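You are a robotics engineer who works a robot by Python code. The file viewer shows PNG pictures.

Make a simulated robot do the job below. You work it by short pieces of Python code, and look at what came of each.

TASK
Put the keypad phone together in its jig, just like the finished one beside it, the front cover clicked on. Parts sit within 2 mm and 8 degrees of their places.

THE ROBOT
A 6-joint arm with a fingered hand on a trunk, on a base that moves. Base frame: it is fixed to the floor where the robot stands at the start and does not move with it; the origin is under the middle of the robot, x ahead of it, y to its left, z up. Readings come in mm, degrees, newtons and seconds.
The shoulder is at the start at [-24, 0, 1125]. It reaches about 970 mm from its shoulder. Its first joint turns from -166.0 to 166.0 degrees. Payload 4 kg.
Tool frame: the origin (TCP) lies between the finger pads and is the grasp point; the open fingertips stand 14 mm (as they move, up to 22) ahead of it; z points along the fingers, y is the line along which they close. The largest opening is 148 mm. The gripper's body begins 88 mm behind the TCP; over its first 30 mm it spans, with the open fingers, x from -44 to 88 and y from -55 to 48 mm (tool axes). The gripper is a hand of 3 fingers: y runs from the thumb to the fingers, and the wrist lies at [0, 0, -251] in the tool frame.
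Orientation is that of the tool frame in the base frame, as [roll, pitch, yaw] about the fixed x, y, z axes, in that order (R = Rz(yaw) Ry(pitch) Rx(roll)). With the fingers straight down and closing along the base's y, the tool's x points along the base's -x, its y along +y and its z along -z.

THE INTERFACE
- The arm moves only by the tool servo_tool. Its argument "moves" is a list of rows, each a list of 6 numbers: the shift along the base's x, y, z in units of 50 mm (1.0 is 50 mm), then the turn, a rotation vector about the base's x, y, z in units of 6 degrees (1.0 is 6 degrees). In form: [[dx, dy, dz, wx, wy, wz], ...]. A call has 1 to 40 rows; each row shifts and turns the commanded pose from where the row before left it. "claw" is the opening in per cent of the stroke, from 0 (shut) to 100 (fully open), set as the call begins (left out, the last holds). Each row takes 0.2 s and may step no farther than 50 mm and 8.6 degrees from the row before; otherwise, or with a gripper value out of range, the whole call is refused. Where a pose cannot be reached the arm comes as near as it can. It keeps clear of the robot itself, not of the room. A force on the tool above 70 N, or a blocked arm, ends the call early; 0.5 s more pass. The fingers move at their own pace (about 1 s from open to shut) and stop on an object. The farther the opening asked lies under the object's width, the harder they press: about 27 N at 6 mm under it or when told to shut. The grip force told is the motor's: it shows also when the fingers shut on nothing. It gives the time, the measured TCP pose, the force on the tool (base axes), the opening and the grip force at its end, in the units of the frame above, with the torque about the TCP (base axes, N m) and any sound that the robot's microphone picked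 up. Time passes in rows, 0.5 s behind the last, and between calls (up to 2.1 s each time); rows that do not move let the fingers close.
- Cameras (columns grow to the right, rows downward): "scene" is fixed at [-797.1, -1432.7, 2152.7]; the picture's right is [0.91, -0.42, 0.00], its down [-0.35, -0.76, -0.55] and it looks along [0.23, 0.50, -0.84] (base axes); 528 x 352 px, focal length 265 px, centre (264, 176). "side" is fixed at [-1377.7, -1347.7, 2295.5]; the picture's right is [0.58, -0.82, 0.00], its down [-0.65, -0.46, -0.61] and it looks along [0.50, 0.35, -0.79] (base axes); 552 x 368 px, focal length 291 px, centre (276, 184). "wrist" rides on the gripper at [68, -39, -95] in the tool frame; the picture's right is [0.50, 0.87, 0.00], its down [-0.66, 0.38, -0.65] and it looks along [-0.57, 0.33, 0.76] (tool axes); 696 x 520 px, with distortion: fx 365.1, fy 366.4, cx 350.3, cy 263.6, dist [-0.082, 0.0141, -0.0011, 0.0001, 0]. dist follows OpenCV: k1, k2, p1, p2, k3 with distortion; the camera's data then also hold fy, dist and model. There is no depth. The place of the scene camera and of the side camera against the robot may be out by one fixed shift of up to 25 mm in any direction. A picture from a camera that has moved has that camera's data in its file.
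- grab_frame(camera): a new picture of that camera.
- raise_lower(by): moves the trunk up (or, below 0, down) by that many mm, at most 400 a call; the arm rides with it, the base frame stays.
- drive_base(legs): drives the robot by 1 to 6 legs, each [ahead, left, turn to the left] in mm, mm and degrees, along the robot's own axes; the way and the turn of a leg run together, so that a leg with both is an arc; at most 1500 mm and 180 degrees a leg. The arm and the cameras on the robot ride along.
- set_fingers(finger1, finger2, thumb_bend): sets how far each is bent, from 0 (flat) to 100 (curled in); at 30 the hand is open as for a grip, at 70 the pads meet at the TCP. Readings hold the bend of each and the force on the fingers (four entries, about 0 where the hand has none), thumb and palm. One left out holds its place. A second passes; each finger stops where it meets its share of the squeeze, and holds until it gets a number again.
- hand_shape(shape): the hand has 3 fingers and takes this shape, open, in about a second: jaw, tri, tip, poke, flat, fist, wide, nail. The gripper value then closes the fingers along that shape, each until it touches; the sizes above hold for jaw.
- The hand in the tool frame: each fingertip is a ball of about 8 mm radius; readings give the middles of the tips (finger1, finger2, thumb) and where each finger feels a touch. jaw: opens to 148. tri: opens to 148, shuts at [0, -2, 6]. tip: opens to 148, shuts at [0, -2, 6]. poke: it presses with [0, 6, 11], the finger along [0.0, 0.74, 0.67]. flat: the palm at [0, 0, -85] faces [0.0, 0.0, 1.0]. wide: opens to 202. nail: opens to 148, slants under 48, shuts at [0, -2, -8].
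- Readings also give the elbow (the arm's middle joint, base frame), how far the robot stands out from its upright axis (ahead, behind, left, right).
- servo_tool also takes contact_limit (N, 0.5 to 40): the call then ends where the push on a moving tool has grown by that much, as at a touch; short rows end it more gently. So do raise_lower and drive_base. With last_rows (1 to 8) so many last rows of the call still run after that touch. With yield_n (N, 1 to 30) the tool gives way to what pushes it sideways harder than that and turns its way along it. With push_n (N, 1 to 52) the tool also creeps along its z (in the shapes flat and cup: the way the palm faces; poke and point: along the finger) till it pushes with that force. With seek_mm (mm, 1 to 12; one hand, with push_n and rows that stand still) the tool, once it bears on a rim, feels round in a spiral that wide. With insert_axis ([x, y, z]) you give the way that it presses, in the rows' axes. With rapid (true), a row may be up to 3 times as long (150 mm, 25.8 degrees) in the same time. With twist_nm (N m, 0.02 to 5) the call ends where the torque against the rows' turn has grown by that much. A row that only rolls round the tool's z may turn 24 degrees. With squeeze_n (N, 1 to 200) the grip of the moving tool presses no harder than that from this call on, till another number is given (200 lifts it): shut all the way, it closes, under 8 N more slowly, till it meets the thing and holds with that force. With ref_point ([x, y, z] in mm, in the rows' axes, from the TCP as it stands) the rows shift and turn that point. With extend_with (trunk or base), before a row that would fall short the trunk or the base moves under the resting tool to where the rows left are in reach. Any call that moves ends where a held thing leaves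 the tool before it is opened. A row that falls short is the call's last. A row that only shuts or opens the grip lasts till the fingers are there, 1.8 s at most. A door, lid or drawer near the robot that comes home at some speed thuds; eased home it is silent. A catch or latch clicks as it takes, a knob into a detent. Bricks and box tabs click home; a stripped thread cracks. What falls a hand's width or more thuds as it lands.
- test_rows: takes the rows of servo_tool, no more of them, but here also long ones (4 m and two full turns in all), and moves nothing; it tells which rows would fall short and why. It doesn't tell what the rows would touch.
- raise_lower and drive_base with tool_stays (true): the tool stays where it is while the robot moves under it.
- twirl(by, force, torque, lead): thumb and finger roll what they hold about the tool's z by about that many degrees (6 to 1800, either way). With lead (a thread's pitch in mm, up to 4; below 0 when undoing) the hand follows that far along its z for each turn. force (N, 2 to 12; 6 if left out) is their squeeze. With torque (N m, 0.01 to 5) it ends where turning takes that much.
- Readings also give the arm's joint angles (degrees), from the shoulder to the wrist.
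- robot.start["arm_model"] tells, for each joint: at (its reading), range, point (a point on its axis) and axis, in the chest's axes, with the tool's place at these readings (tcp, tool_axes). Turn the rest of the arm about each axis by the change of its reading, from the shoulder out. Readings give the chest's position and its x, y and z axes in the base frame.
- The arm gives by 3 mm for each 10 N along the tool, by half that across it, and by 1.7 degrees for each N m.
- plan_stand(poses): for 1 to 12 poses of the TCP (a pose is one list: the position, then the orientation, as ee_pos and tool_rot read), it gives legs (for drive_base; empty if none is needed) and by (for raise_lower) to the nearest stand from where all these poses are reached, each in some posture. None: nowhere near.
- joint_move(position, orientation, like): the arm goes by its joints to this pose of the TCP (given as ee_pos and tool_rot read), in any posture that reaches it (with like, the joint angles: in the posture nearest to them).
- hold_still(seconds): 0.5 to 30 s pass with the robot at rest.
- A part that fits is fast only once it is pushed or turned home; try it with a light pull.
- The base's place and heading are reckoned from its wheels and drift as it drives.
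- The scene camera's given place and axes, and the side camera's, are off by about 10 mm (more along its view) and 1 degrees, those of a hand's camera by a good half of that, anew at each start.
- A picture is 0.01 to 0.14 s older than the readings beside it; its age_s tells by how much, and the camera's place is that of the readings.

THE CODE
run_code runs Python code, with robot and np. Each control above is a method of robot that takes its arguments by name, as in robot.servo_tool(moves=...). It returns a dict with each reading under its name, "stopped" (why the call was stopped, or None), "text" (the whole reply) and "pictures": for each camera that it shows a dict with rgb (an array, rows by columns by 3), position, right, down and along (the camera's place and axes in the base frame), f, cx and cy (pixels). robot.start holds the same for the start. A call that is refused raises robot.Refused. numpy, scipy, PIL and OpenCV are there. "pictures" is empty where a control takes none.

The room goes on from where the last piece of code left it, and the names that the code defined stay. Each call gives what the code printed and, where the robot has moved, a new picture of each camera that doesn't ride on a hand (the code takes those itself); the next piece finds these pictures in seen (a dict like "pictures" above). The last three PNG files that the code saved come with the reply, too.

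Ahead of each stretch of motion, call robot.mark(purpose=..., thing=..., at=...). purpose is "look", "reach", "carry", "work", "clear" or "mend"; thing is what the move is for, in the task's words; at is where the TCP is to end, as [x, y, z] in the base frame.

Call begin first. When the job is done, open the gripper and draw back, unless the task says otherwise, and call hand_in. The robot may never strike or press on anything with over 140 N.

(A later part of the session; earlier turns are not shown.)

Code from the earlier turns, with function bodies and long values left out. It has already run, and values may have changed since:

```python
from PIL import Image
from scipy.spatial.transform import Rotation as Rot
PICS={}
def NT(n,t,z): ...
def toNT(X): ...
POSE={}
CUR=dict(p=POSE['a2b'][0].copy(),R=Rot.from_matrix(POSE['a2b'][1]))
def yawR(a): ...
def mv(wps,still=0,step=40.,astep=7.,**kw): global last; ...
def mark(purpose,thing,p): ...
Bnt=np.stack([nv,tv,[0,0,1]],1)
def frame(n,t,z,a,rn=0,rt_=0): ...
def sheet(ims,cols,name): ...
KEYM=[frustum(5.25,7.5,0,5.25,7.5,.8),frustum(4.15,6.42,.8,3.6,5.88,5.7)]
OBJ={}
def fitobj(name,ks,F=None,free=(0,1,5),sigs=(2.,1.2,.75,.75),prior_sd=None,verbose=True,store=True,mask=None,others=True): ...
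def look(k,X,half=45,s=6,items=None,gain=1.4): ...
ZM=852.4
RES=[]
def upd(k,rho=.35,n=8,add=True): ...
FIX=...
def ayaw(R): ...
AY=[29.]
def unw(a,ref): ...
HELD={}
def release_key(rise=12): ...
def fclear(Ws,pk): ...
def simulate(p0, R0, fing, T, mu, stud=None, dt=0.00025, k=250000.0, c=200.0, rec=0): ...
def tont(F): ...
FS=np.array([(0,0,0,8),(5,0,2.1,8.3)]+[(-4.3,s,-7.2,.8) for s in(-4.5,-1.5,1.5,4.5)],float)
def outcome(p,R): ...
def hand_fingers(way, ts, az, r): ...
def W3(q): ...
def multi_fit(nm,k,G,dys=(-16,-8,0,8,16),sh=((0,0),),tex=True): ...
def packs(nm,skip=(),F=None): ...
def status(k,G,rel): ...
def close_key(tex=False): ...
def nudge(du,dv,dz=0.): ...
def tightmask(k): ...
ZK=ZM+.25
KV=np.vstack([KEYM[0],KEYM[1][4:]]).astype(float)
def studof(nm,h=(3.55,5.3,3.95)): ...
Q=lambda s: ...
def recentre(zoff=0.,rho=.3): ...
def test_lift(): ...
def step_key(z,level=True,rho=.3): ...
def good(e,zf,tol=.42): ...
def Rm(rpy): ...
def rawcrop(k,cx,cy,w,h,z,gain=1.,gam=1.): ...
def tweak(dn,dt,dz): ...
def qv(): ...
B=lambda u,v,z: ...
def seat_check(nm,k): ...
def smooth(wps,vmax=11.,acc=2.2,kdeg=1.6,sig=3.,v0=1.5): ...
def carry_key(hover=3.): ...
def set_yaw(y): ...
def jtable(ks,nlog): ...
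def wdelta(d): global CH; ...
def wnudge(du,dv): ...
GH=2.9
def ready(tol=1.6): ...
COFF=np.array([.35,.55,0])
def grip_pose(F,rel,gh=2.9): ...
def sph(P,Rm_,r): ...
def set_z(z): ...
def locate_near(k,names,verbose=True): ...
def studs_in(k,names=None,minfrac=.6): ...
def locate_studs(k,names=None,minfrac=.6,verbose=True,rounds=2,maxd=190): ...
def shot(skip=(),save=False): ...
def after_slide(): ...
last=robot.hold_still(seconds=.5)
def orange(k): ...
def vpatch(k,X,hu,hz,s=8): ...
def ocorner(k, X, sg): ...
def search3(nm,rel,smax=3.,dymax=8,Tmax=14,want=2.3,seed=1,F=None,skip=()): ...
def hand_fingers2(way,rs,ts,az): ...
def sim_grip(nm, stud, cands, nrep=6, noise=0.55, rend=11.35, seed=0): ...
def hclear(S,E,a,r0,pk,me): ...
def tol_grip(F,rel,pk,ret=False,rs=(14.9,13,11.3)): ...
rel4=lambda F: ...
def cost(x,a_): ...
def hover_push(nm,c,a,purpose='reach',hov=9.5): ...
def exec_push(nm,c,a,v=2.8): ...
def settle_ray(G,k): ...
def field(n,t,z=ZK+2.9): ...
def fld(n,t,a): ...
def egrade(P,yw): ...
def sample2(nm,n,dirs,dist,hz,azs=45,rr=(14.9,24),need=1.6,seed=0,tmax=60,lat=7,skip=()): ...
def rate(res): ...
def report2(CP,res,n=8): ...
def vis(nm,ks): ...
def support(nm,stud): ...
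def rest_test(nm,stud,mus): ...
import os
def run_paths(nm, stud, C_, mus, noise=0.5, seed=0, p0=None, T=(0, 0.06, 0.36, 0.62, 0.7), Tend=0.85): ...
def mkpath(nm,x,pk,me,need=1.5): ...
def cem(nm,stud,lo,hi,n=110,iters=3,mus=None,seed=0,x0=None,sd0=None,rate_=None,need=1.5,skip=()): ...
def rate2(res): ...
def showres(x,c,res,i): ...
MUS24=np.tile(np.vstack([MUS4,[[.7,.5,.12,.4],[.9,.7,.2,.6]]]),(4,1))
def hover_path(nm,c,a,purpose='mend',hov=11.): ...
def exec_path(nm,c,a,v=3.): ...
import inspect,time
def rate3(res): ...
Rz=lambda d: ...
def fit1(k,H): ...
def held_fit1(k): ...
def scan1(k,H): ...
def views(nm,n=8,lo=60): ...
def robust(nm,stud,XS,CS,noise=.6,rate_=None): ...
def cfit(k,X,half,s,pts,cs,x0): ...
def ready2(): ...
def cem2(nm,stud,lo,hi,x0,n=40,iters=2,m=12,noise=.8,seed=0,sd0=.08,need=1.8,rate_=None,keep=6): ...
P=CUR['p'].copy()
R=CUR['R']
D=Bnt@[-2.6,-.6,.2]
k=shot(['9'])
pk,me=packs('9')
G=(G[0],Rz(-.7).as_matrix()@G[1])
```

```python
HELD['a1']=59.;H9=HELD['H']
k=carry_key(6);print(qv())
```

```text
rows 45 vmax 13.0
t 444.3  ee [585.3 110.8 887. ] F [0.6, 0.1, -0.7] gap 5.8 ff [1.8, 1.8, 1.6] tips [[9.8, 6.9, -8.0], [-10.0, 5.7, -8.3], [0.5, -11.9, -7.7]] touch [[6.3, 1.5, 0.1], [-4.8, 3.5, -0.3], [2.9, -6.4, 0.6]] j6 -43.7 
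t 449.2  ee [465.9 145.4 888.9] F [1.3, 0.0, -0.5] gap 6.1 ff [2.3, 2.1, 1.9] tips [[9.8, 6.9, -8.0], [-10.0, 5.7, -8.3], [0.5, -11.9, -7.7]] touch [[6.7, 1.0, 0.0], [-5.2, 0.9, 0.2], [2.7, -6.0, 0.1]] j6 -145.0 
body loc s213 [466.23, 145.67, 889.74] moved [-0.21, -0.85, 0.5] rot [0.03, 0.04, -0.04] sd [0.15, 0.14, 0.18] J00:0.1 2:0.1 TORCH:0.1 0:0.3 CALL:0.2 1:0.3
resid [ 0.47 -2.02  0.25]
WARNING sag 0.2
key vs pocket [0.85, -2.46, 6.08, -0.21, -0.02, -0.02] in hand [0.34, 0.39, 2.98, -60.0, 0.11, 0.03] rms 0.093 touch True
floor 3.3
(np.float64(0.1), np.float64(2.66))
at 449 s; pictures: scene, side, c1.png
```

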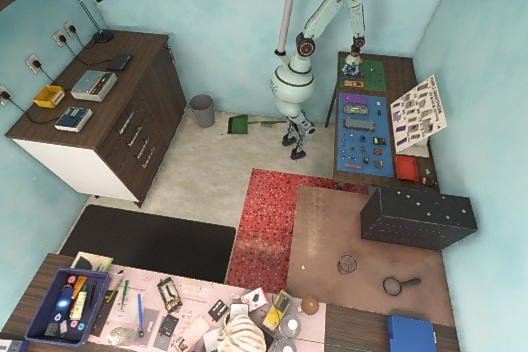

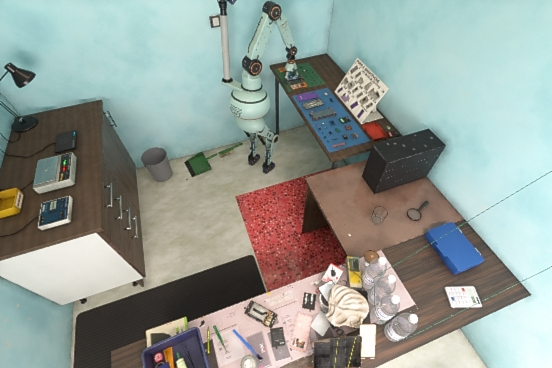

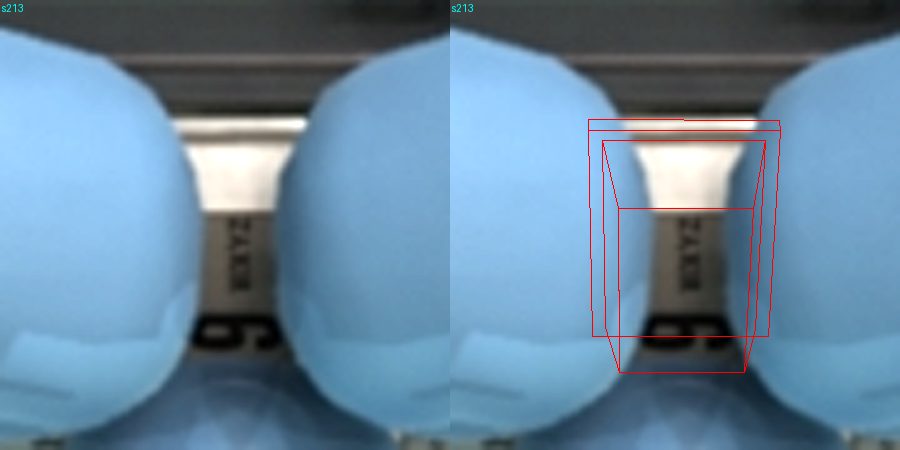

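```python
RES[:]=RES[-1:];HELD['r0']=0
F,e=step_key(3.1)
if good(e,2.1): release_key();HELD.pop('r0',None)
```

```text
delta [-0.8  2.5 -3. ]
t 450.0  ee [462.7 148.  887. ] F [-0.5, 0.4, 0.9] gap 6.2 ff [2.3, 2.3, 2.6] tips [[9.8, 6.9, -8.0], [-10.0, 5.7, -8.3], [0.5, -11.9, -7.7]] touch [[6.4, 0.7, -0.2], [-5.9, 0.8, 0.2], [3.0, -6.6, -0.2]] j6 -144.6 
body loc s214 [464.62, 148.09, 886.2] moved [-0.11, -0.47, 0.13] rot [0.02, 0.07, -0.04] sd [0.1, 0.12, 0.14] J00:0.1 2:0.2 TORCH:0.1 5:0.1 0:0.2 CALL:0.2 4:0.1 1:0.2
resid [-0.4  -0.03 -0.28]
key vs pocket [-0.82, -0.05, 2.54, -0.19, 0.08, 0.1] in hand [0.34, 0.41, 2.98, -60.0, 0.11, 0.03] rms 0.084 touch True
at 450 s; pictures: scene, side
```

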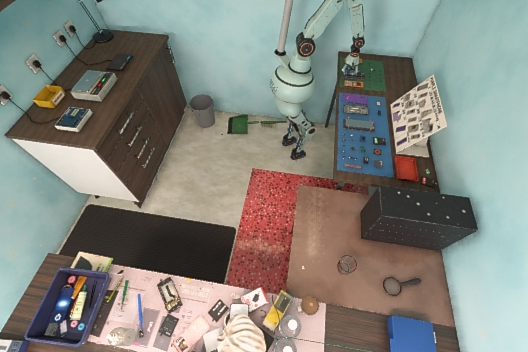

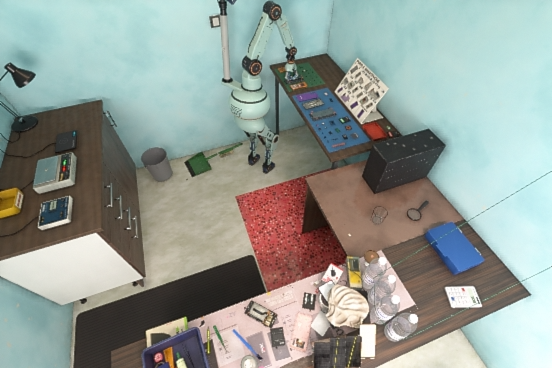

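```python
F,e=nudge(.75,0,.3)
if good(e,2.1): release_key();HELD.pop('r0',None)
```

```text
t 450.5  ee [464.7 149.8 888.1] F [-0.6, 0.4, -0.5] gap 6.1 ff [2.4, 2.1, 2.0] tips [[9.8, 6.9, -8.0], [-10.0, 5.7, -8.3], [0.5, -11.9, -7.7]] touch [[7.4, -0.4, 0.1], [-6.4, 0.7, 0.3], [2.8, -6.1, 0.4]] j6 -144.3 
body loc s215 [464.47, 149.46, 887.07] moved [-0.28, -0.57, 0.21] rot [0.03, -0.05, 0.01] sd [0.17, 0.17, 0.21] J00:0.0 2:0.2 5:0.2 CALL:0.1 4:0.2 1:0.3
resid [-0.87  0.9   0.19]
key vs pocket [-0.98, 1.3, 3.41, -0.27, -0.01, -0.01] in hand [0.34, 0.39, 2.98, -60.0, 0.11, 0.03] rms 0.092 touch True
at 451 s; pictures: scene, side
```

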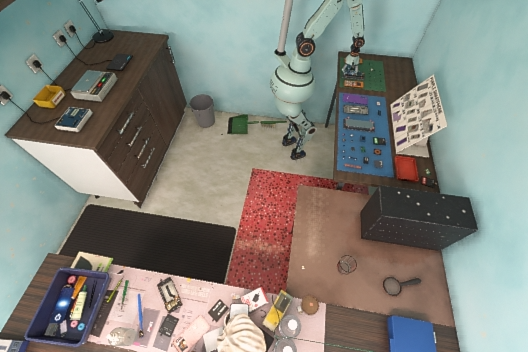

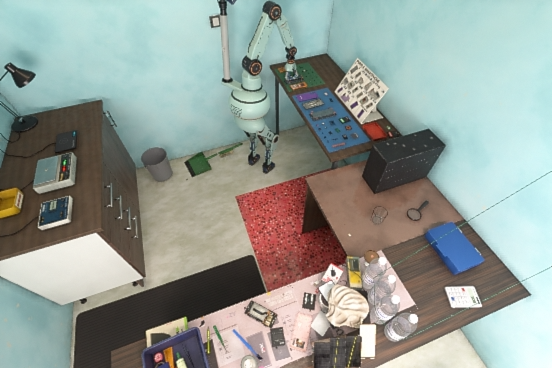

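```python
F,e=step_key(2.8)
if good(e,2.1): release_key();HELD.pop('r0',None)
```

```text
delta [ 0.4 -0.7 -0.5]
t 451.0  ee [464.8 148.1 887.7] F [0.1, -0.2, 0.2] gap 6.2 ff [1.6, 2.0, 2.1] tips [[9.8, 6.9, -8.0], [-10.0, 5.7, -8.3], [0.5, -11.9, -7.7]] touch [[7.0, -0.3, -0.1], [-5.1, 3.8, 0.1], [2.5, -5.8, 0.2]] j6 -144.5 
body loc s216 [465.57, 148.18, 887.31] moved [-0.12, -0.55, 0.08] rot [0.04, 0.06, -0.03] sd [0.12, 0.14, 0.17] J00:0.1 2:0.2 5:0.1 0:0.3 CALL:0.1 4:0.2 1:0.3
resid [-0.08  0.23  0.68]
key vs pocket [0.27, 0.05, 3.65, -0.26, 0.01, 0.04] in hand [0.27, 0.29, 2.98, -60.0, 0.11, 0.03] rms 0.088 touch True
at 451 s; pictures: scene, side
```

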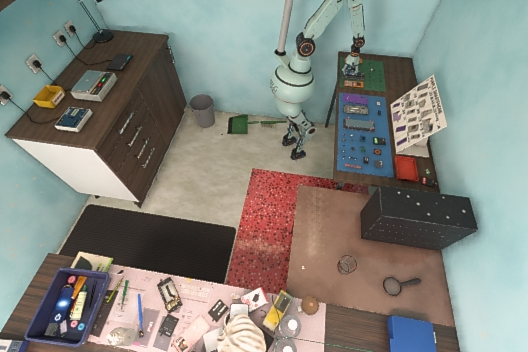

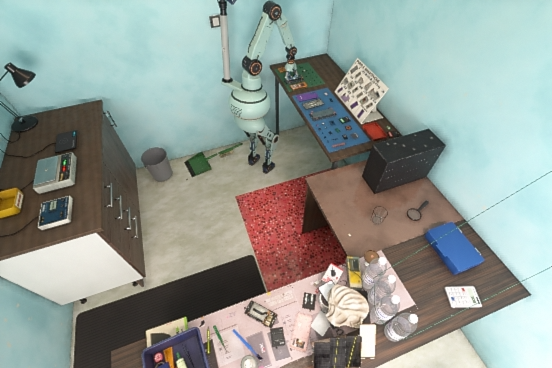

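```python
release_key();HELD.pop('r0',None)
```

```text
t 451.8  ee [464.7 148.2 887.6] F [-0.17, 0.21, -0.26] gap 10.4 ff [0.1, 0.0, 0.0] tips [[12.2, 7.2, -8.0], [-11.4, 7.1, -8.0], [0.2, -14.3, -8.4]] touch None j6 -144.5 
t 452.6  ee [463.9 150.2 898.4] F [1.0, 0.2, 0.2] gap 10.6 ff [0.0, 0.0, 0.1] tips [[12.2, 7.2, -8.0], [-11.4, 7.1, -8.0], [0.2, -14.3, -8.4]] touch None j6 -143.7 
body loc s217 [465.32, 149.27, 898.06] moved [-0.25, -0.79, 0.41] rot [0.01, 0.02, -0.11] sd [0.14, 0.17, 0.22] J00:0.1 8:0.2 CALL:0.1 4:0.1 1:0.2
resid [-0.26  1.06 -0.45]
SEAT 9 [-0.34, 1.23, -0.77, -0.5, 0.08, 0.37] flat fit [-0.27, 0.37, 0.45, -0.55]
at 453 s; pictures: scene, side, c2.png
```

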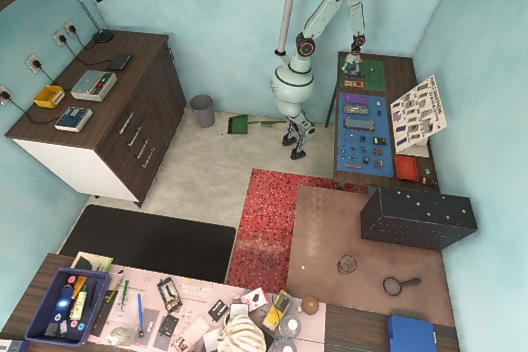

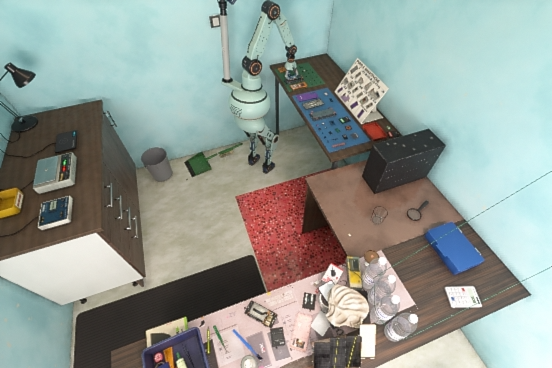

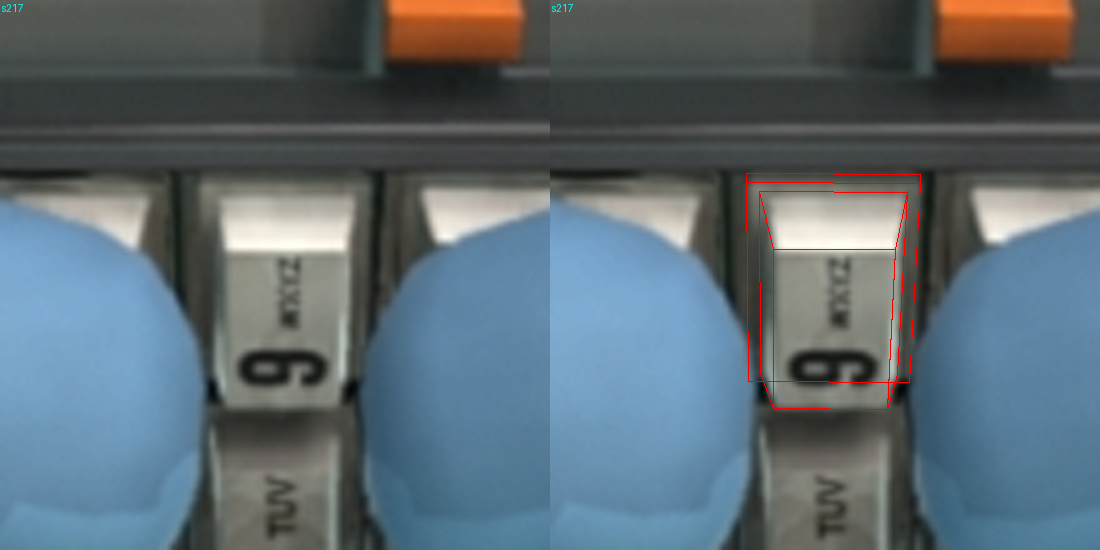

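```python
print(FS.round(2).tolist()); print(KV.round(1).tolist()); print(list(FIX.keys()))
for n_ in ('p00','p10','p01','p11'): print(n_,studof(n_)[0].round(1),np.degrees(np.arctan2(studof(n_)[1][1,0],studof(n_)[1][0,0])).round(),studof(n_)[2])
ims=[Image.fromarray(PICS[kk]['rgb'] if isinstance(PICS[kk],dict) else PICS[kk]) for kk in ('s125','s89')]
sheet(ims,2,'c1.png')
```

```text
[[0.0, 0.0, 0.0, 8.0], [5.0, 0.0, 2.1, 8.3], [-4.3, -4.5, -7.2, 0.8], [-4.3, -1.5, -7.2, 0.8], [-4.3, 1.5, -7.2, 0.8], [-4.3, 4.5, -7.2, 0.8]]
[[5.3, 7.5, -0.2], [-5.3, 7.5, -0.2], [-5.3, -7.5, -0.2], [5.3, -7.5, -0.2], [5.3, 7.5, 0.8], [-5.3, 7.5, 0.8], [-5.3, -7.5, 0.8], [5.3, -7.5, 0.8], [3.6, 5.9, 5.7], [-3.6, 5.9, 5.7], [-3.6, -5.9, 5.7], [3.6, -5.9, 5.7]]
        else: out.append((n,F,np.array([0,0,3.95]),np.array([3.6,5.35,3.95])))
    return out

['riserB', 'riserD', 'cover', 'fin', 'jigbase', 'jig', 'body']
p00 [630.6 257.5   4. ] -18.0 [3.5 5.3 4. ]
p10 [670.5 256.8   4. ] 7.0 [3.5 5.3 4. ]
p01 [629.8 217.5   4. ] -22.0 [3.5 5.3 4. ]
p11 [669.8 216.8   4. ] 3.0 [3.5 5.3 4. ]
at 453 s; pictures: c1.png
```

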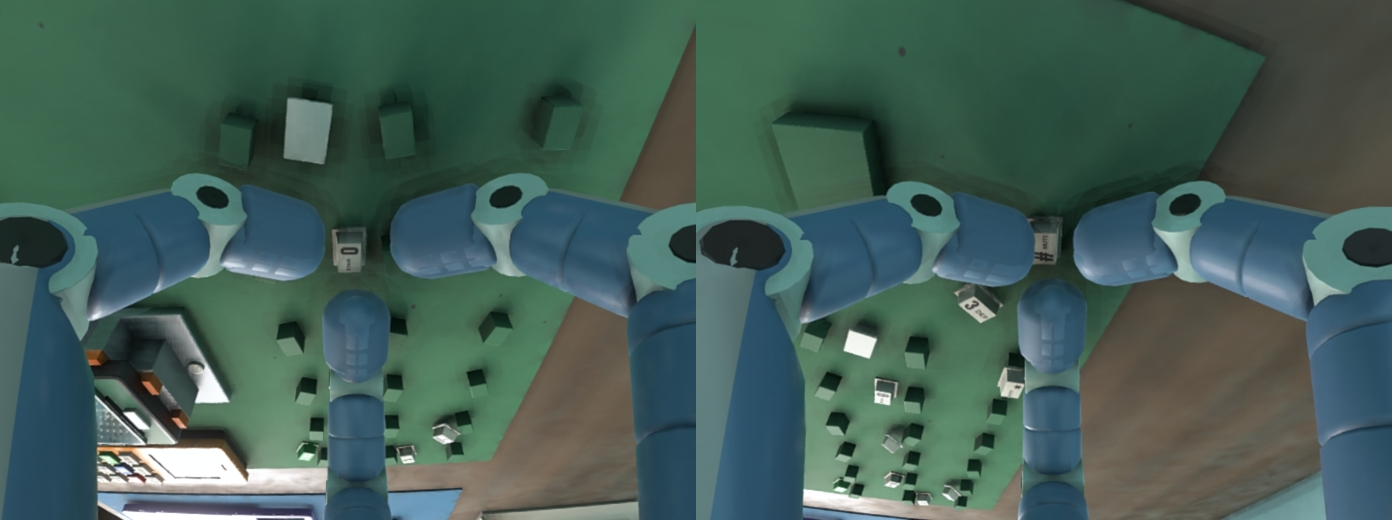

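```python
for n_,(F_,c_,h_) in FIX.items(): print(n_,toNT(F_[0]+F_[1]@np.array(c_,float)).round(1),h_)
FM=fitobj('MENU',['s125','s126','s127','s128'],free=(0,1,5),store=False,sigs=(1.2,.75,.75))
sheet([look(kk,FM[0],60,4,items=[(KEYM,FM),OBJ['p00'],OBJ['p10']]) for kk in ('s125','s127')],2,'c1.png')
pk,me=packs('MENU')
for a_ in range(0,120,8):
    R_=yawR(a_).as_matrix();best=max((fclear([sph(np.r_[FM[0][:2],ZM+4.3]+Bnt@[dn,dt,0]-R_@COFF,R_,r) for r in (16.5,14,12.3)],pk)[0],dn,dt) for dn in (-1,0,1) for dt in (-2,0,2))
    print(a_,np.round(best,1))
```

```text
riserB [494.5 260.  856.4] (48, 15.5, 4)
riserD [645.  338.  856.4] (11, 13, 4)
cover [511.  355.  857.9] (68, 30, 5.5)
fin [506.   66.  859.6] (68, 29.5, 7.2)
jigbase [508.5 164.4 854.9] (81.5, 33, 2.5)
jig [508.5 164.4 864.4] (71.5, 32.5, 12)
body [508.4 164.3 877.2] (65, 27, 5)
MENU [648.71, 258.78, 858.1, 14.6, 0.0, 180.0] rms 7.5 sd [0.   0.01 0.04] 4
0 [-0.2  1.   2. ]
8 [-1.6  1.   2. ]
16 [-2.9  1.   2. ]
24 [-3.6  1.   2. ]
32 [-3.6  1.   2. ]
40 [-3.6  1.  -2. ]
48 [-3.4  1.  -2. ]
56 [-2.6  1.  -2. ]
64 [-1.8  0.  -2. ]
72 [-2. -1. -2.]
80 [-2.5 -1.  -2. ]
88 [-2.8 -1.  -2. ]
96 [-2.9 -1.  -2. ]
104 [-2. -1.  2.]
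112 [-0.3 -1.   2. ]
at 453 s; pictures: c1.png
```

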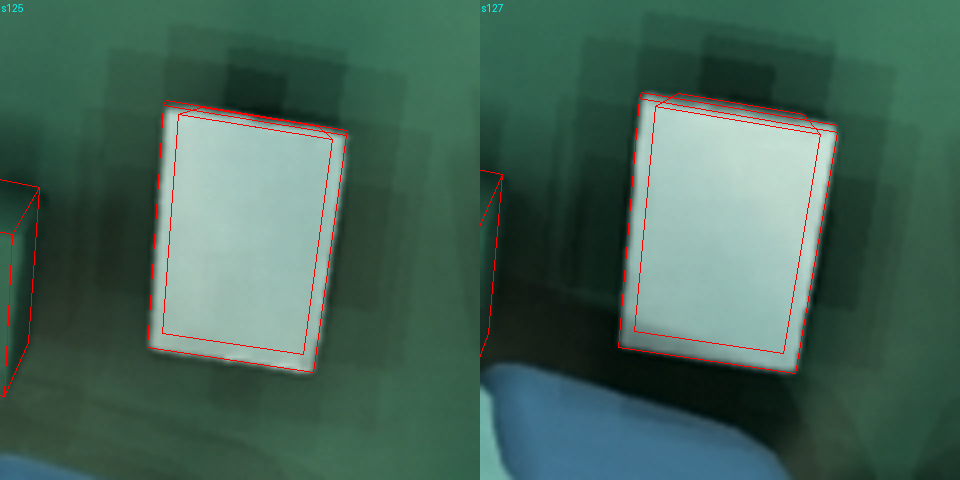

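```python
import pickle
def run_ways(p,R,W,az,r,mus,noise=.5,seed=0,stud=None,Tseg=None,Tend=None,zn=1.,rec=0):
    # W: (C,K,3) TCP paths in mat coords
    rng=np.random.default_rng(seed);m=len(mus);W=np.asarray(W,float);Cn,K,_=W.shape;N=Cn*m
    Wy=np.repeat(W,m,0)+rng.normal(0,noise,(N,1,3))*[1,1,zn]+rng.normal(0,noise*.4,(N,K,3));way=np.concatenate([Wy[:,:1],Wy],1)
    ts=np.r_[0,.05,.05+np.cumsum(Tseg)];Tend=ts[-1]+.15 if Tend is None else Tend
    az=np.repeat(np.broadcast_to(az,Cn),m);rr=np.repeat(np.broadcast_to(r,Cn),m).astype(float);mu=np.tile(mus,(Cn,1))
    P=np.broadcast_to(p,(N,3)).copy();RR=np.broadcast_to(R,(N,3,3)).copy()
    def part(sl): return simulate(P[sl],RR[sl],hand_fingers(way[sl],ts,az[sl],rr[sl]),Tend,mu[sl],None if stud is None else studof(stud),rec=rec)
    if rec: return part(slice(0,N))
    h=N//2;rd,wr=os.pipe();pid=os.fork()
    if pid==0:
        try:
            os.close(rd);f=os.fdopen(wr,'wb');pickle.dump(part(slice(h,N))[:3],f);f.close()
        finally: os._exit(0)
    os.close(wr);a=part(slice(0,h))[:3];f=os.fdopen(rd,'rb');b=pickle.load(f);f.close();os.waitpid(pid,0)
    o=[np.concatenate([x,y]) for x,y in zip(a,b)];tl,yw=outcome(*o[:2]);return o[0].reshape(-1,m,3),tl.reshape(-1,m),yw.reshape(-1,m),o[2].reshape(-1,m),o[1].reshape(-1,m,3,3)
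print(MUS24.round(2).tolist())
pU=np.array([0,0,5.7]);RU=np.diag([-1.,1,-1]);rr=22.
def wayA(x):
    h0,d1,h1,d2,h2,d3,h3=x;x0=-5.3-2.2-5.1+rr   # hand centre when the lip is 2.2 short of the flange
    pts=[(x0,0,h0),(x0+d1,0,h1),(x0+d1+d2,0,h2),(x0+d1+d2+d3,0,h3)];return np.array(pts+[(pts[-1][0]-2,0,h3+7)])
rng=np.random.default_rng(0);lo=np.array([1.5,2,2.5,1,3.5,1,3]);hi=np.array([5.5,6,7,6,10,8,11])
X=rng.uniform(lo,hi,(120,7));t0=time.time()
MUR=np.array([[.6,.5,.1,.3],[1.,.8,.2,.6],[.8,.5,.1,.5],[1.,.6,.1,.2]])
res=run_ways(pU,RU,[wayA(x) for x in X],np.pi,rr,MUR,noise=.4,Tseg=[.2,.2,.2,.1]);print(time.time()-t0)
s=(res[1]<125).mean(1);print(np.bincount((s*4).astype(int)),(res[1]<125).mean(0))
for i in np.argsort(-s)[:12]: print(X[i].round(1),res[1][i].round(),res[3][i].round(2))
```

```text
[[0.6, 0.5, 0.1, 0.45], [1.0, 0.8, 0.2, 0.8], [0.8, 0.5, 0.15, 0.6], [1.0, 0.6, 0.1, 0.5], [0.7, 0.5, 0.12, 0.4], [0.9, 0.7, 0.2, 0.6], [0.6, 0.5, 0.1, 0.45], [1.0, 0.8, 0.2, 0.8], [0.8, 0.5, 0.15, 0.6], [1.0, 0.6, 0.1, 0.5], [0.7, 0.5, 0.12, 0.4], [0.9, 0.7, 0.2, 0.6], [0.6, 0.5, 0.1, 0.45], [1.0, 0.8, 0.2, 0.8], [0.8, 0.5, 0.15, 0.6], [1.0, 0.6, 0.1, 0.5], [0.7, 0.5, 0.12, 0.4], [0.9, 0.7, 0.2, 0.6], [0.6, 0.5, 0.1, 0.45], [1.0, 0.8, 0.2, 0.8], [0.8, 0.5, 0.15, 0.6], [1.0, 0.6, 0.1, 0.5], [0.7, 0.5, 0.12, 0.4], [0.9, 0.7, 0.2, 0.6]]
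23.277020931243896
[55 17 18 29  1] [0.  0.4 0.4 0.4]
[4.1 2.3 5.1 4.7 8.7 5.1 4. ] [109. 109. 109. 109.] [1.1 1.8 1.6 1.8]
[ 2.   4.7  5.4  4.1  6.   8.  10.8] [180. 109. 109. 109.] [0.  0.7 0.6 0.7]
[4.  5.7 4.5 5.8 6.7 4.  8. ] [180. 109. 109. 109.] [0.  0.8 0.5 0.5]
[5.5 5.8 4.6 4.8 6.7 4.7 9.3] [180. 109. 109. 109.] [0.  0.7 0.3 0.6]
[3.7 3.2 4.4 5.1 7.6 7.7 6. ] [180. 105. 109.   0.] [0.2 1.6 1.  0.9]
[1.5 5.1 6.9 3.9 5.6 2.3 8.4] [180.  64. 109. 109.] [0.  0.8 0.7 0.9]
[ 3.2  4.3  3.1  5.7  7.9  6.8 10.2] [180. 109. 109. 109.] [0.2 0.2 0.2 0.2]
[1.8 3.4 4.4 5.8 7.2 2.8 4.9] [180. 109. 109. 110.] [0.5 0.9 0.8 1. ]
[2.3 5.9 5.5 3.7 9.  4.4 6.8] [180. 109. 109. 103.] [0.  0.6 0.3 0.8]
[5.1 3.4 3.6 5.1 7.3 4.3 5. ] [180.   0. 109. 109.] [0.4 0.9 0.3 0.9]
[4.5 2.4 5.3 3.1 7.5 5.9 7.7] [180. 109. 109. 109.] [0.  0.3 0.6 0.6]
[3.8 5.9 6.3 4.9 9.3 5.4 5.9] [180. 103.  98.  95.] [0.3 1.7 1.4 1.9]
at 453 s; pictures: none, as the robot has not moved
```

```python
FS0=FS.copy()
def setFS(tau=0.,prot=0.):
    global FS
    F_=FS0.copy();lip=F_[:,3]<1;F_[lip,0]*=1+prot/8.39;F_[lip,2]*=1+prot/8.39;t_=np.radians(tau)
    x,z=F_[:,0].copy(),F_[:,2].copy();F_[:,0]=x*np.cos(t_)+z*np.sin(t_);F_[:,2]=z*np.cos(t_)-x*np.sin(t_);FS=F_
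def lipway(pts):
    # pts: lip centre (x,z) in key coords -> hand-centre path for hand_fingers with az=pi
    return np.array([(x+rr+FS[2,0],0,z-8-FS[2,2]) for x,z in pts])
def wayB(x):
    h0,d1,h1,d2,h2,d3,h3=x;x0=-5.3-.8-2.2
    pts=[(x0,h0),(x0+d1,h1),(x0+d1+d2,h2),(x0+d1+d2+d3,h3)];return lipway(pts+[(pts[-1][0]-2,h3+7)])
def rollscore(res): return np.where(res[1]<125,1.,0)-np.clip(res[3]-.15,0,1)*.8
def cemR(wayf,p,R,lo,hi,score,mus,n=70,iters=4,noise=.5,seed=0,Tseg=(.2,.2,.2,.1),x0=None):
    rng=np.random.default_rng(seed);lo,hi=np.array(lo,float),np.array(hi,float);el=x0
    for it in range(iters):
        X=rng.uniform(lo,hi,(n,len(lo))) if el is None else np.clip(el[rng.integers(len(el),size=n)]+rng.normal(0,1,(n,len(lo)))*(hi-lo)*.14*.75**it,lo,hi)
        res=run_ways(p,R,[wayf(x) for x in X],np.pi,rr,mus,noise=noise,seed=seed+it,Tseg=Tseg);s=score(res).mean(1);idx=np.argsort(-s)[:8];el=X[idx];print(it,s[idx[:4]].round(2),s.mean().round(2),(res[1]<125).mean(0).round(2))
    for i in idx[:4]: print(X[i].round(1),res[1][i].round(),res[3][i].round(2))
    return el
MUR=np.array([[.5,.5,.15,.3],[.6,.5,.1,.4],[.7,.5,.2,.5],[.8,.5,.1,.3],[1.,.6,.15,.5],[1.,.6,.3,.2]])
loB=[3.2,2,3.5,1,4.5,1,5];hiB=[6,6,7.5,6,10.5,8,12]
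ELR={}
for tau in (0,15):
    setFS(tau);print('tau',tau);ELR[tau]=cemR(wayB,pU,RU,loB,hiB,rollscore,MUR)
setFS(0)
```

```text
tau 0
0 [0.6 0.6 0.6 0.6] 0.03 [0.  0.  0.2 0.3 0.4 0.4]
1 [0.6 0.6 0.6 0.6] 0.35 [0.  0.  0.7 0.8 0.9 0.9]
2 [0.7 0.7 0.7 0.7] 0.48 [0.  0.  0.7 0.9 0.9 0.9]
3 [0.7 0.7 0.7 0.7] 0.59 [0.  0.  0.8 0.9 1.  1. ]
[ 4.6  3.7  5.4  3.4  9.1  5.6 10.6] [180. 180. 109. 109. 109. 109.] [0. 0. 0. 0. 0. 0.]
[ 5.2  4.   5.3  3.8  8.8  6.4 11.1] [180. 180. 109. 109. 109. 109.] [0.  0.  0.1 0.  0.1 0.1]
[ 4.5  3.4  5.6  4.5  9.3  4.8 10.1] [180. 180. 109. 109. 109. 109.] [0. 0. 0. 0. 0. 0.]
[ 4.5  3.6  5.   3.8  8.7  7.2 11.9] [180. 180. 109. 109. 109. 109.] [0.  0.  0.  0.1 0.1 0.1]
tau 15
0 [1.  0.9 0.8 0.7] 0.09 [0.  0.1 0.2 0.5 0.5 0.5]
1 [1.  0.9 0.9 0.9] 0.63 [0.3 0.5 0.9 0.9 1.  1. ]
2 [1. 1. 1. 1.] 0.71 [0.5 0.6 0.9 0.9 1.  0.8]
3 [1. 1. 1. 1.] 0.89 [0.8 0.9 0.9 1.  1.  1. ]
[ 3.5  4.4  4.5  4.8  9.3  7.8 11.5] [109. 109. 109. 109. 109. 109.] [0.  0.  0.1 0.1 0.1 0.1]
[ 3.8  4.   4.2  4.8  9.3  5.2 11.2] [109. 109. 109. 109. 109. 109.] [0.  0.1 0.  0.1 0.1 0.1]
[ 3.9  4.2  4.6  5.1  9.9  5.5 11.2] [109. 109. 109. 109. 109. 109.] [0.  0.  0.  0.1 0.1 0. ]
[ 3.7  3.8  4.5  5.7  9.6  4.9 10.6] [109. 109. 109. 109. 109. 109.] [0.  0.1 0.1 0.1 0.1 0.1]
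at 453 s; pictures: none, as the robot has not moved
```

```python
setFS(15);res=run_ways(pU,RU,[wayB(x) for x in ELR[15][:2]],np.pi,rr,MUR,noise=.3,Tseg=(.2,.2,.2,.1));print(res[0].round(1)[0])
pS,RS_=res[0][0,4].copy(),res[4][0,4].copy();Wv=pS+KV@RS_.T;print(Wv[[0,1,4,5,8,9]].round(2))
# canonical side pose: cap top facing -x, near lower cap edge at x=0
ang=np.degrees(np.arctan2(RS_[0,2],RS_[2,2]));print(ang)
RS_=Rot.from_euler('y',ang,degrees=True).as_matrix();Wv=KV@RS_.T;j=8+np.argmin(Wv[8:,2]);pS=np.array([-Wv[j,0],0,-Wv[:,2].min()]);print((pS+KV@RS_.T)[[0,1,4,5,8,9]].round(2))
def wayC(x):
    h0,d1,h1,d2,h2,d3,h3=x;x0=-2.3-.8-2.2
    pts=[(x0,h0),(x0+d1,h1),(x0+d1+d2,h2),(x0+d1+d2+d3,h3)];return lipway(pts+[(pts[-1][0]-2,h3+7)])
def upscore(res): return np.where(res[1]<4,1.,np.where(res[1]<125,0,-.5))-np.clip(res[3]-.15,0,1)*.8
ELS={}
for tau in (0,15):
    setFS(tau);print('tau',tau);ELS[tau]=cemR(wayC,pS,RS_,[3.2,2,3.5,1,4.5,1,5],[6.5,6,8,6,11,8,12],upscore,MUR)
setFS(0)
```

```text
[[10.3 -0.1  5.2]
 [10.1  0.   5.2]
 [10.1 -0.2  5.2]
 [ 9.3  0.1  5.2]
 [ 9.   0.   5.2]
 [ 9.4  0.1  5.2]]
[[ 7.5  7.5 10.3]
 [10.9  7.5  0.3]
 [ 6.5  7.5 10. ]
 [10.   7.5 -0. ]
 [ 2.4  5.9  6.8]
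 [ 4.8  5.9 -0. ]]
-109.02184910249764
[[ 2.7  7.5 10.3]
 [ 6.2  7.5  0.3]
 [ 1.8  7.5 10. ]
 [ 5.2  7.5  0. ]
 [-2.4  5.9  6.8]
 [ 0.   5.9  0. ]]
tau 0
0 [0.9 0.9 0.9 0.8] 0.04 [0.9 1.  1.  0.9 1.  0.9]
1 [1. 1. 1. 1.] 0.58 [0.9 1.  1.  1.  1.  1. ]
2 [1. 1. 1. 1.] 0.68 [0.9 1.  1.  1.  1.  1. ]
3 [1. 1. 1. 1.] 0.7 [1.  1.  1.  1.  1.  0.9]
[3.4 3.3 6.9 3.9 9.4 5.4 8.9] [0. 0. 0. 0. 0. 0.] [0.  0.  0.1 0.  0.1 0. ]
[6.1 2.1 5.9 3.4 8.5 4.8 9.6] [0. 0. 0. 0. 0. 0.] [0.1 0.  0.  0.  0.  0. ]
[6.1 2.4 6.  2.9 8.5 5.8 9.8] [0. 0. 0. 0. 0. 0.] [0.  0.  0.1 0.1 0.1 0.1]
[6.3 2.2 6.4 2.9 8.6 4.9 9.7] [0. 0. 0. 0. 0. 0.] [0.1 0.  0.  0.1 0.1 0. ]
tau 15
0 [1. 1. 1. 1.] 0.27 [0.9 1.  1.  0.9 1.  1. ]
1 [1. 1. 1. 1.] 0.87 [1. 1. 1. 1. 1. 1.]
2 [1. 1. 1. 1.] 0.88 [1. 1. 1. 1. 1. 1.]
3 [1. 1. 1. 1.] 0.9 [1. 1. 1. 1. 1. 1.]
[ 3.3  5.5  8.   4.2  7.3  1.4 11.1] [0. 0. 0. 0. 0. 0.] [0.  0.  0.  0.1 0.  0.1]
[ 3.6  5.1  8.   3.2  6.6  1.  10.6] [0. 0. 0. 0. 0. 0.] [0.  0.1 0.  0.  0.1 0. ]
[ 3.2  5.3  8.   4.7  7.   1.5 10.8] [0. 0. 0. 0. 0. 0.] [0.  0.  0.1 0.  0.  0. ]
[3.2 4.7 7.  1.  8.2 8.  7.8] [0. 0. 0. 0. 0. 0.] [0.  0.  0.1 0.  0.1 0.1]
at 453 s; pictures: none, as the robot has not moved
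```

```python
OBJ['MENU']=(KEYM,FM);pM,RM_=tont(FM);pk,me=packs('MENU')
def push_way(az,th,h,lat,D,r=22.):
    o_=np.array([np.cos(np.radians(az)),np.sin(np.radians(az)),0]);u=np.array([np.cos(np.radians(th)),np.sin(np.radians(th)),0]);l=np.array([-u[1],u[0],0])
    lip=np.r_[pM[:2],h]-u*(7.5+.8+2.6)+l*lat;S=lip-o_*(r-4.3);return np.array([S,S+u*D,S+u*(D-2)+[0,0,3]])
cand=[(az,th,h,lat) for az,th in ((284.5,104.5),(278,100),(274,96)) for h in (3.2,3.9,4.6) for lat in (-1,0,1)]
W=[push_way(*c_,28.) for c_ in cand]
res=run_ways(pM,RM_,W,np.radians([c_[0] for c_ in cand]),22.,np.tile(MUR,(2,1)),noise=.6,Tseg=(.9,.1))
for c_,w,i in zip(cand,W,range(99)):
    R_=yawR(c_[0]-270).as_matrix();o=R_@COFF;cl=fclear([sph(W3(w[0]+(w[1]-w[0])*s)-o,R_,22.) for s in np.linspace(0,1,8)],pk)
    yw=(res[2][i]+90)%180-90
    print(c_,'clear',round(cl[0],1),cl[1],'tilt',np.unique(res[1][i].round()).tolist(),'t',np.percentile(res[0][i,:,1],[0,50,100]).round().tolist(),'n',np.percentile(res[0][i,:,0],[0,50,100]).round().tolist(),'yaw',np.percentile(yw,[0,20,50,80,100]).round().tolist(),'pen',res[3][i].max().round(1))
```

```text
(284.5, 104.5, 3.2, -1) clear 0.7 p00 tilt [180.0] t [284.0, 285.0, 286.0] n [640.0, 641.0, 642.0] yaw [-14.0, -13.0, -11.0, -6.0, 2.0] pen 0.5
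(284.5, 104.5, 3.2, 0) clear 0.7 p00 tilt [180.0] t [282.0, 285.0, 286.0] n [639.0, 641.0, 642.0] yaw [-13.0, -11.0, -4.0, 7.0, 12.0] pen 0.6
(284.5, 104.5, 3.2, 1) clear 0.9 p00 tilt [180.0] t [282.0, 284.0, 286.0] n [640.0, 642.0, 643.0] yaw [-14.0, -13.0, -6.0, 3.0, 15.0] pen 0.8
(284.5, 104.5, 3.9, -1) clear 1.0 p00 tilt [180.0] t [282.0, 284.0, 286.0] n [639.0, 641.0, 642.0] yaw [-14.0, -13.0, -7.0, 10.0, 15.0] pen 0.6
(284.5, 104.5, 3.9, 0) clear 1.0 p00 tilt [180.0] t [282.0, 284.0, 286.0] n [639.0, 641.0, 642.0] yaw [-14.0, -14.0, -4.0, 4.0, 13.0] pen 0.3
(284.5, 104.5, 3.9, 1) clear 1.2 p00 tilt [180.0] t [282.0, 284.0, 287.0] n [640.0, 641.0, 642.0] yaw [-14.0, -11.0, 7.0, 14.0, 15.0] pen 0.6
(284.5, 104.5, 4.6, -1) clear 1.3 p00 tilt [180.0] t [263.0, 284.0, 285.0] n [639.0, 641.0, 648.0] yaw [-13.0, -4.0, -0.0, 15.0, 15.0] pen 0.5
(284.5, 104.5, 4.6, 0) clear 1.3 p00 tilt [180.0] t [282.0, 283.0, 286.0] n [639.0, 641.0, 642.0] yaw [-13.0, -12.0, 1.0, 14.0, 15.0] pen 0.3
(284.5, 104.5, 4.6, 1) clear 1.3 p00 tilt [180.0] t [282.0, 283.0, 284.0] n [640.0, 641.0, 641.0] yaw [-1.0, 14.0, 14.0, 14.0, 15.0] pen 0.1
(278, 100, 3.2, -1) clear 2.8 p00 tilt [180.0] t [282.0, 284.0, 287.0] n [640.0, 641.0, 643.0] yaw [-13.0, -9.0, 13.0, 14.0, 17.0] pen 0.4
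(278, 100, 3.2, 0) clear 2.7 p00 tilt [180.0] t [283.0, 285.0, 286.0] n [640.0, 642.0, 644.0] yaw [-12.0, -10.0, 1.0, 7.0, 19.0] pen 1.2
(278, 100, 3.2, 1) clear 2.6 p00 tilt [180.0] t [283.0, 285.0, 288.0] n [642.0, 643.0, 644.0] yaw [-14.0, -14.0, -13.0, -2.0, 10.0] pen 0.8
(278, 100, 3.9, -1) clear 3.0 p00 tilt [180.0] t [283.0, 284.0, 286.0] n [640.0, 642.0, 644.0] yaw [-6.0, 8.0, 8.0, 10.0, 19.0] pen 0.5
(278, 100, 3.9, 0) clear 2.9 p00 tilt [180.0] t [281.0, 284.0, 286.0] n [640.0, 644.0, 644.0] yaw [-12.0, 8.0, 8.0, 9.0, 10.0] pen 0.2
(278, 100, 3.9, 1) clear 2.9 p00 tilt [180.0] t [283.0, 284.0, 287.0] n [641.0, 643.0, 644.0] yaw [-14.0, -8.0, 2.0, 8.0, 10.0] pen 0.9
(278, 100, 4.6, -1) clear 3.3 p00 tilt [180.0] t [283.0, 284.0, 285.0] n [640.0, 642.0, 644.0] yaw [-11.0, 7.0, 8.0, 9.0, 16.0] pen 0.2
(278, 100, 4.6, 0) clear 3.2 p00 tilt [180.0] t [283.0, 284.0, 285.0] n [641.0, 644.0, 646.0] yaw [-7.0, 5.0, 8.0, 8.0, 10.0] pen 0.6
(278, 100, 4.6, 1) clear 3.2 p00 tilt [180.0] t [259.0, 283.0, 284.0] n [642.0, 643.0, 649.0] yaw [-14.0, 3.0, 8.0, 8.0, 8.0] pen 0.5
(274, 96, 3.2, -1) clear 3.4 mat tilt [180.0] t [283.0, 285.0, 286.0] n [641.0, 643.0, 648.0] yaw [-10.0, -3.0, 13.0, 19.0, 25.0] pen 0.9
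(274, 96, 3.2, 0) clear 3.4 mat tilt [180.0] t [283.0, 285.0, 287.0] n [642.0, 645.0, 647.0] yaw [-15.0, -10.0, 1.0, 7.0, 13.0] pen 0.6
(274, 96, 3.2, 1) clear 3.4 mat tilt [180.0] t [284.0, 285.0, 286.0] n [643.0, 646.0, 647.0] yaw [-15.0, -14.0, -12.0, 3.0, 7.0] pen 0.5
(274, 96, 3.9, -1) clear 4.1 mat tilt [180.0] t [282.0, 284.0, 286.0] n [642.0, 644.0, 646.0] yaw [-9.0, 4.0, 4.0, 4.0, 18.0] pen 0.6
(274, 96, 3.9, 0) clear 4.1 mat tilt [180.0] t [284.0, 284.0, 285.0] n [643.0, 645.0, 646.0] yaw [-14.0, -6.0, 3.0, 4.0, 7.0] pen 0.2
(274, 96, 3.9, 1) clear 4.1 mat tilt [180.0] t [283.0, 284.0, 286.0] n [644.0, 645.0, 647.0] yaw [-10.0, -1.0, 3.0, 4.0, 4.0] pen 0.2
(274, 96, 4.6, -1) clear 4.6 p00 tilt [180.0] t [283.0, 284.0, 285.0] n [643.0, 645.0, 648.0] yaw [4.0, 4.0, 4.0, 4.0, 4.0] pen 0.1
(274, 96, 4.6, 0) clear 4.5 p00 tilt [180.0] t [283.0, 284.0, 285.0] n [644.0, 646.0, 646.0] yaw [-4.0, 4.0, 4.0, 4.0, 4.0] pen 0.2
(274, 96, 4.6, 1) clear 4.4 p00 tilt [180.0] t [259.0, 284.0, 284.0] n [644.0, 645.0, 649.0] yaw [-11.0, 1.0, 4.0, 4.0, 4.0] pen 0.5
at 453 s; pictures: none, as the robot has not moved
```

```python
w=push_way(275,97,4.2,0,28.);a=5.;c=(np.array([w[0],(w[0]+w[1])/2,w[1]]),np.radians(275),22.,4.)
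k=hover_path('MENU',(c[0]+[-.3,-2.,0],c[1],22.6,c[3]),a,purpose='reach',hov=10.)
RES[:]=RES[-1:];upd(k,add=False)
F_=fitobj('MENU',[k],free=(0,1,5),sigs=(1.2,.75,.75),store=False,mask=tightmask(k))
sheet([look(k,FM[0],90,4,items=[],gain=1.3),look(k,FM[0],90,4,gain=1.3)],2,'c1.png')
```

```text
t 455.0  ee [648.5 264.  868.3] F [0.2, 0.1, 0.4] gap 25.6 ff [0.1, 0.1, 0.0] tips [[18.5, 10.8, -8.0], [-19.2, 11.1, -8.3], [-0.2, -21.1, -9.0]] touch None j6 -78.1 
stud loc s218 [650.16, 264.07, 866.84] prior [649.46, 263.79, 868.06] sd [0.15, 0.11, 0.21] [('p00', [1.5, -3.7]), ('p01', [-0.1, 0.8]), ('p12', [0.1, 0.6]), ('p20', [-0.1, -0.0]), ('p21', [-3.3, -1.1])]
resid [1.23 1.14 0.07]
hand off [-1.6 -1.  -0.2] r [21.4 22.2 21.1]
resid [0. 0. 0.]
MENU [648.64, 258.81, 858.1, 15.05, 0.0, 180.0] rms 6.3 sd [0.01 0.01 0.1 ] 1
at 455 s; pictures: scene, side, c1.png
```

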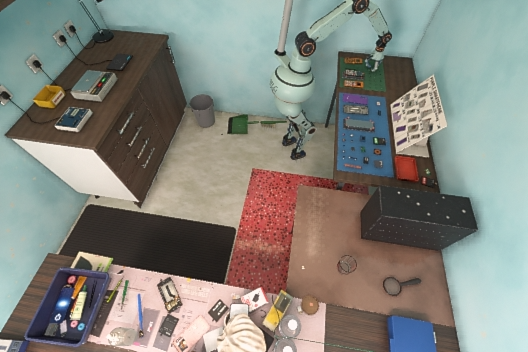

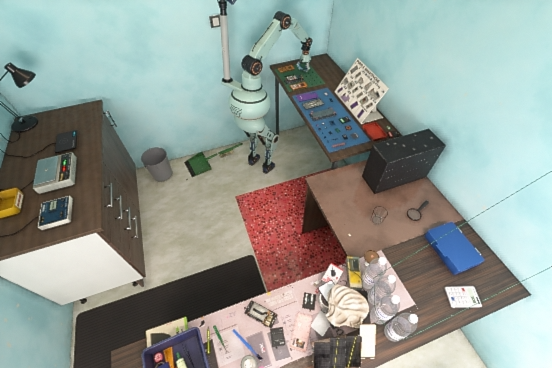

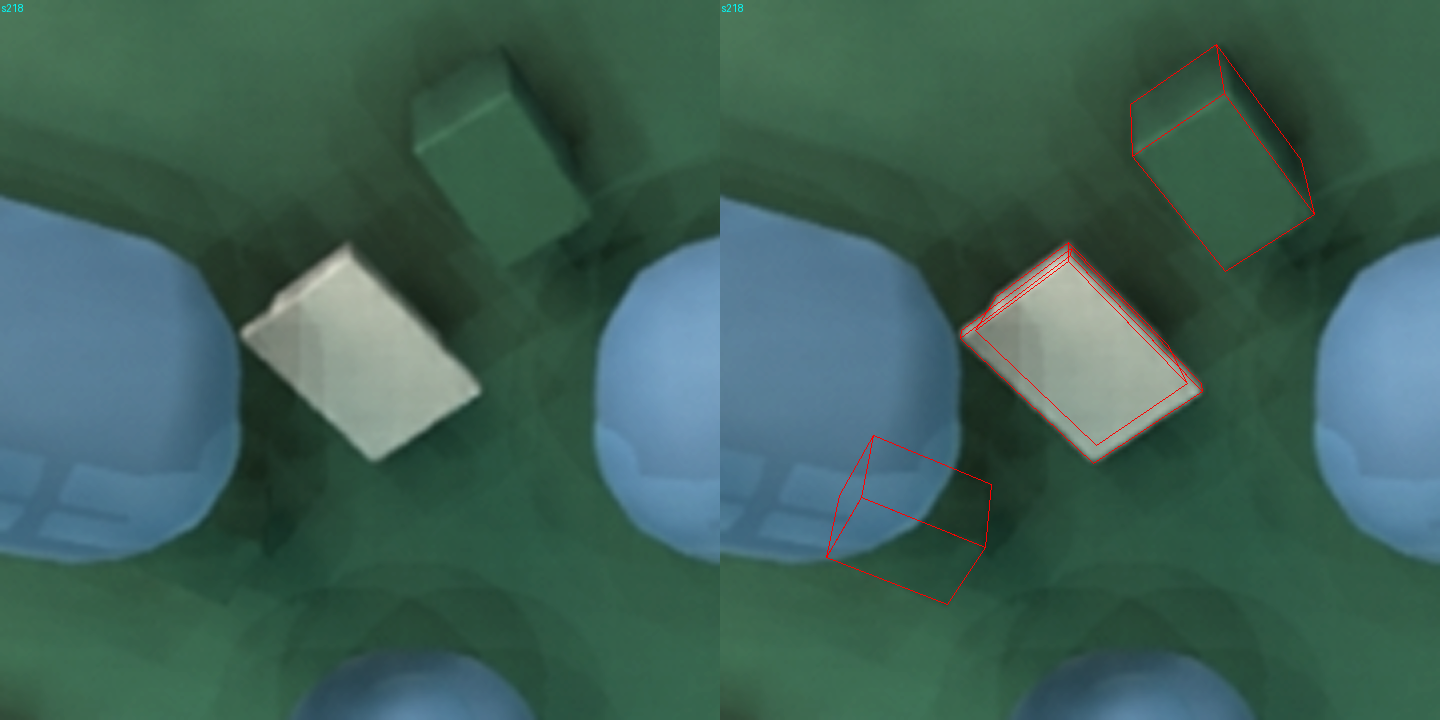

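```python
R=yawR(a);o=R.apply(COFF);S,M,E=[W3(q+[.1,-.9,0])-o for q in c[0]]
mark('work','MENU key',E)
mv([(S+[0,0,4],R,6),(S,R,3)],still=0,contact_limit=3);AY[0]=a
k=shot(['MENU']);upd(k);off=toNT(S-POSE[k][0]);print('off',off.round(2))
if np.abs(off).max()<1.8 and not last['stopped']:
    mv([(M,R,3.5),(E,R,3.5)],still=1,contact_limit=3)
    if last['stopped']: RES[:]=[]
    k=shot(['MENU']);upd(k);HELD['k']=k
    G=(NT(645.5,284,858.1),Rz(-10).as_matrix()@FM[1])
    sheet([look(k,G[0],110,3,items=[],gain=1.3),look(k,G[0],110,3,items=[(KEYM,G)]+[v for n_,v in OBJ.items() if n_[0]=='p'],gain=1.3)],2,'c1.png')
```

```text
t 456.1  ee [646.6 263.3 856.3] F [0.9, -0.5, -0.1] gap 25.6 ff [0.0, 0.1, 0.0] tips [[18.5, 10.8, -8.0], [-19.2, 11.1, -8.3], [-0.2, -21.1, -9.0]] touch None j6 -77.7 
stud loc s219 [646.91, 263.38, 856.23] prior [647.55, 263.06, 855.91] sd [0.33, 0.12, 0.3] [('p00', [1.4, -1.5]), ('p01', [0.0, 3.5]), ('p10', [-0.1, 0.6]), ('p20', [-0.1, -0.3]), ('p21', [-0.8, -0.5])]
resid [-1.04 -0.4  -0.18]
off [2.1 0.8 0.4]
at 456 s; pictures: scene, side
```

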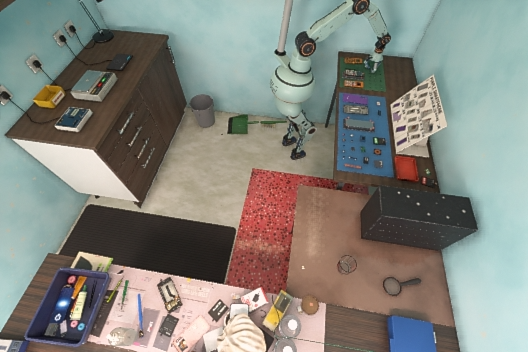

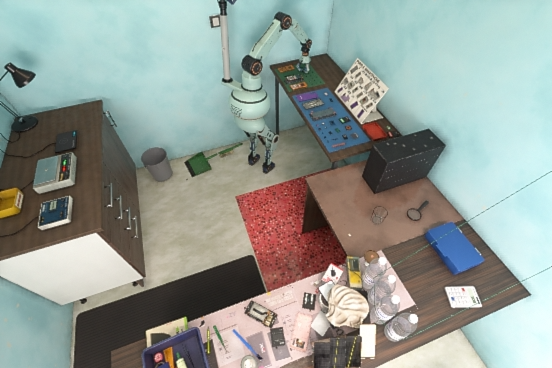

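```python
F_=fitobj('MENU',[k],free=(0,1,5),sigs=(1.6,1.2,.75,.75),store=False,mask=tightmask(k))
sheet([look(k,FM[0],130,2,items=[],gain=1.3),look(k,FM[0],130,2,gain=1.3)],2,'c1.png')
print(toNT(F_[0]-FM[0]))
```

```text
MENU [648.32, 259.08, 858.1, 15.1, 0.0, 180.0] rms 7.3 sd [0.01 0.01 0.12] 1
[-0.4  0.3  0. ]
at 456 s; pictures: c1.png
```

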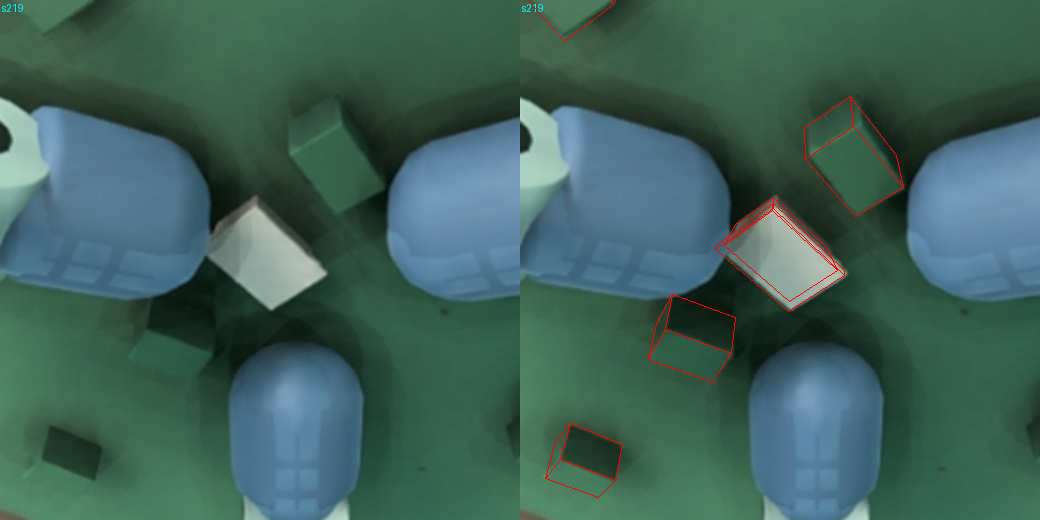

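```python
u_=(E-S)/np.linalg.norm(E-S)
mv([(S+u_*1.2,R,3.5),(M,R,3.5),(E,R,3.5)],still=1,contact_limit=3)
if last['stopped']: RES[:]=[]
k=shot(['MENU']);upd(k);HELD['k']=k
G=(NT(645.5,284,858.1),Rz(-10).as_matrix()@FM[1])
sheet([look(k,G[0],150,2,items=[],gain=1.3),look(k,G[0],150,2,items=[(KEYM,G)]+[v for n_,v in OBJ.items() if n_[0]=='p'],gain=1.3)],2,'c1.png')
```

```text
t 458.9  ee [645.8 291.5 856.4] F [0.5, -0.3, -0.2] gap 25.6 ff [0.0, 0.0, 0.1] tips [[18.5, 10.8, -8.0], [-19.2, 11.1, -8.3], [-0.2, -21.1, -9.0]] touch None j6 -74.4 
stud loc s220 [646.74, 292.59, 856.72] prior [646.74, 292.22, 857.08] sd [0.14, 0.11, 0.22] [('p00', [0.1, 0.1]), ('p11', [0.2, 0.7]), ('p20', [0.2, -0.1]), ('p21', [-2.8, -1.4])]
resid [0.53 0.32 0.04]
at 459 s; pictures: scene, side, c1.png
```

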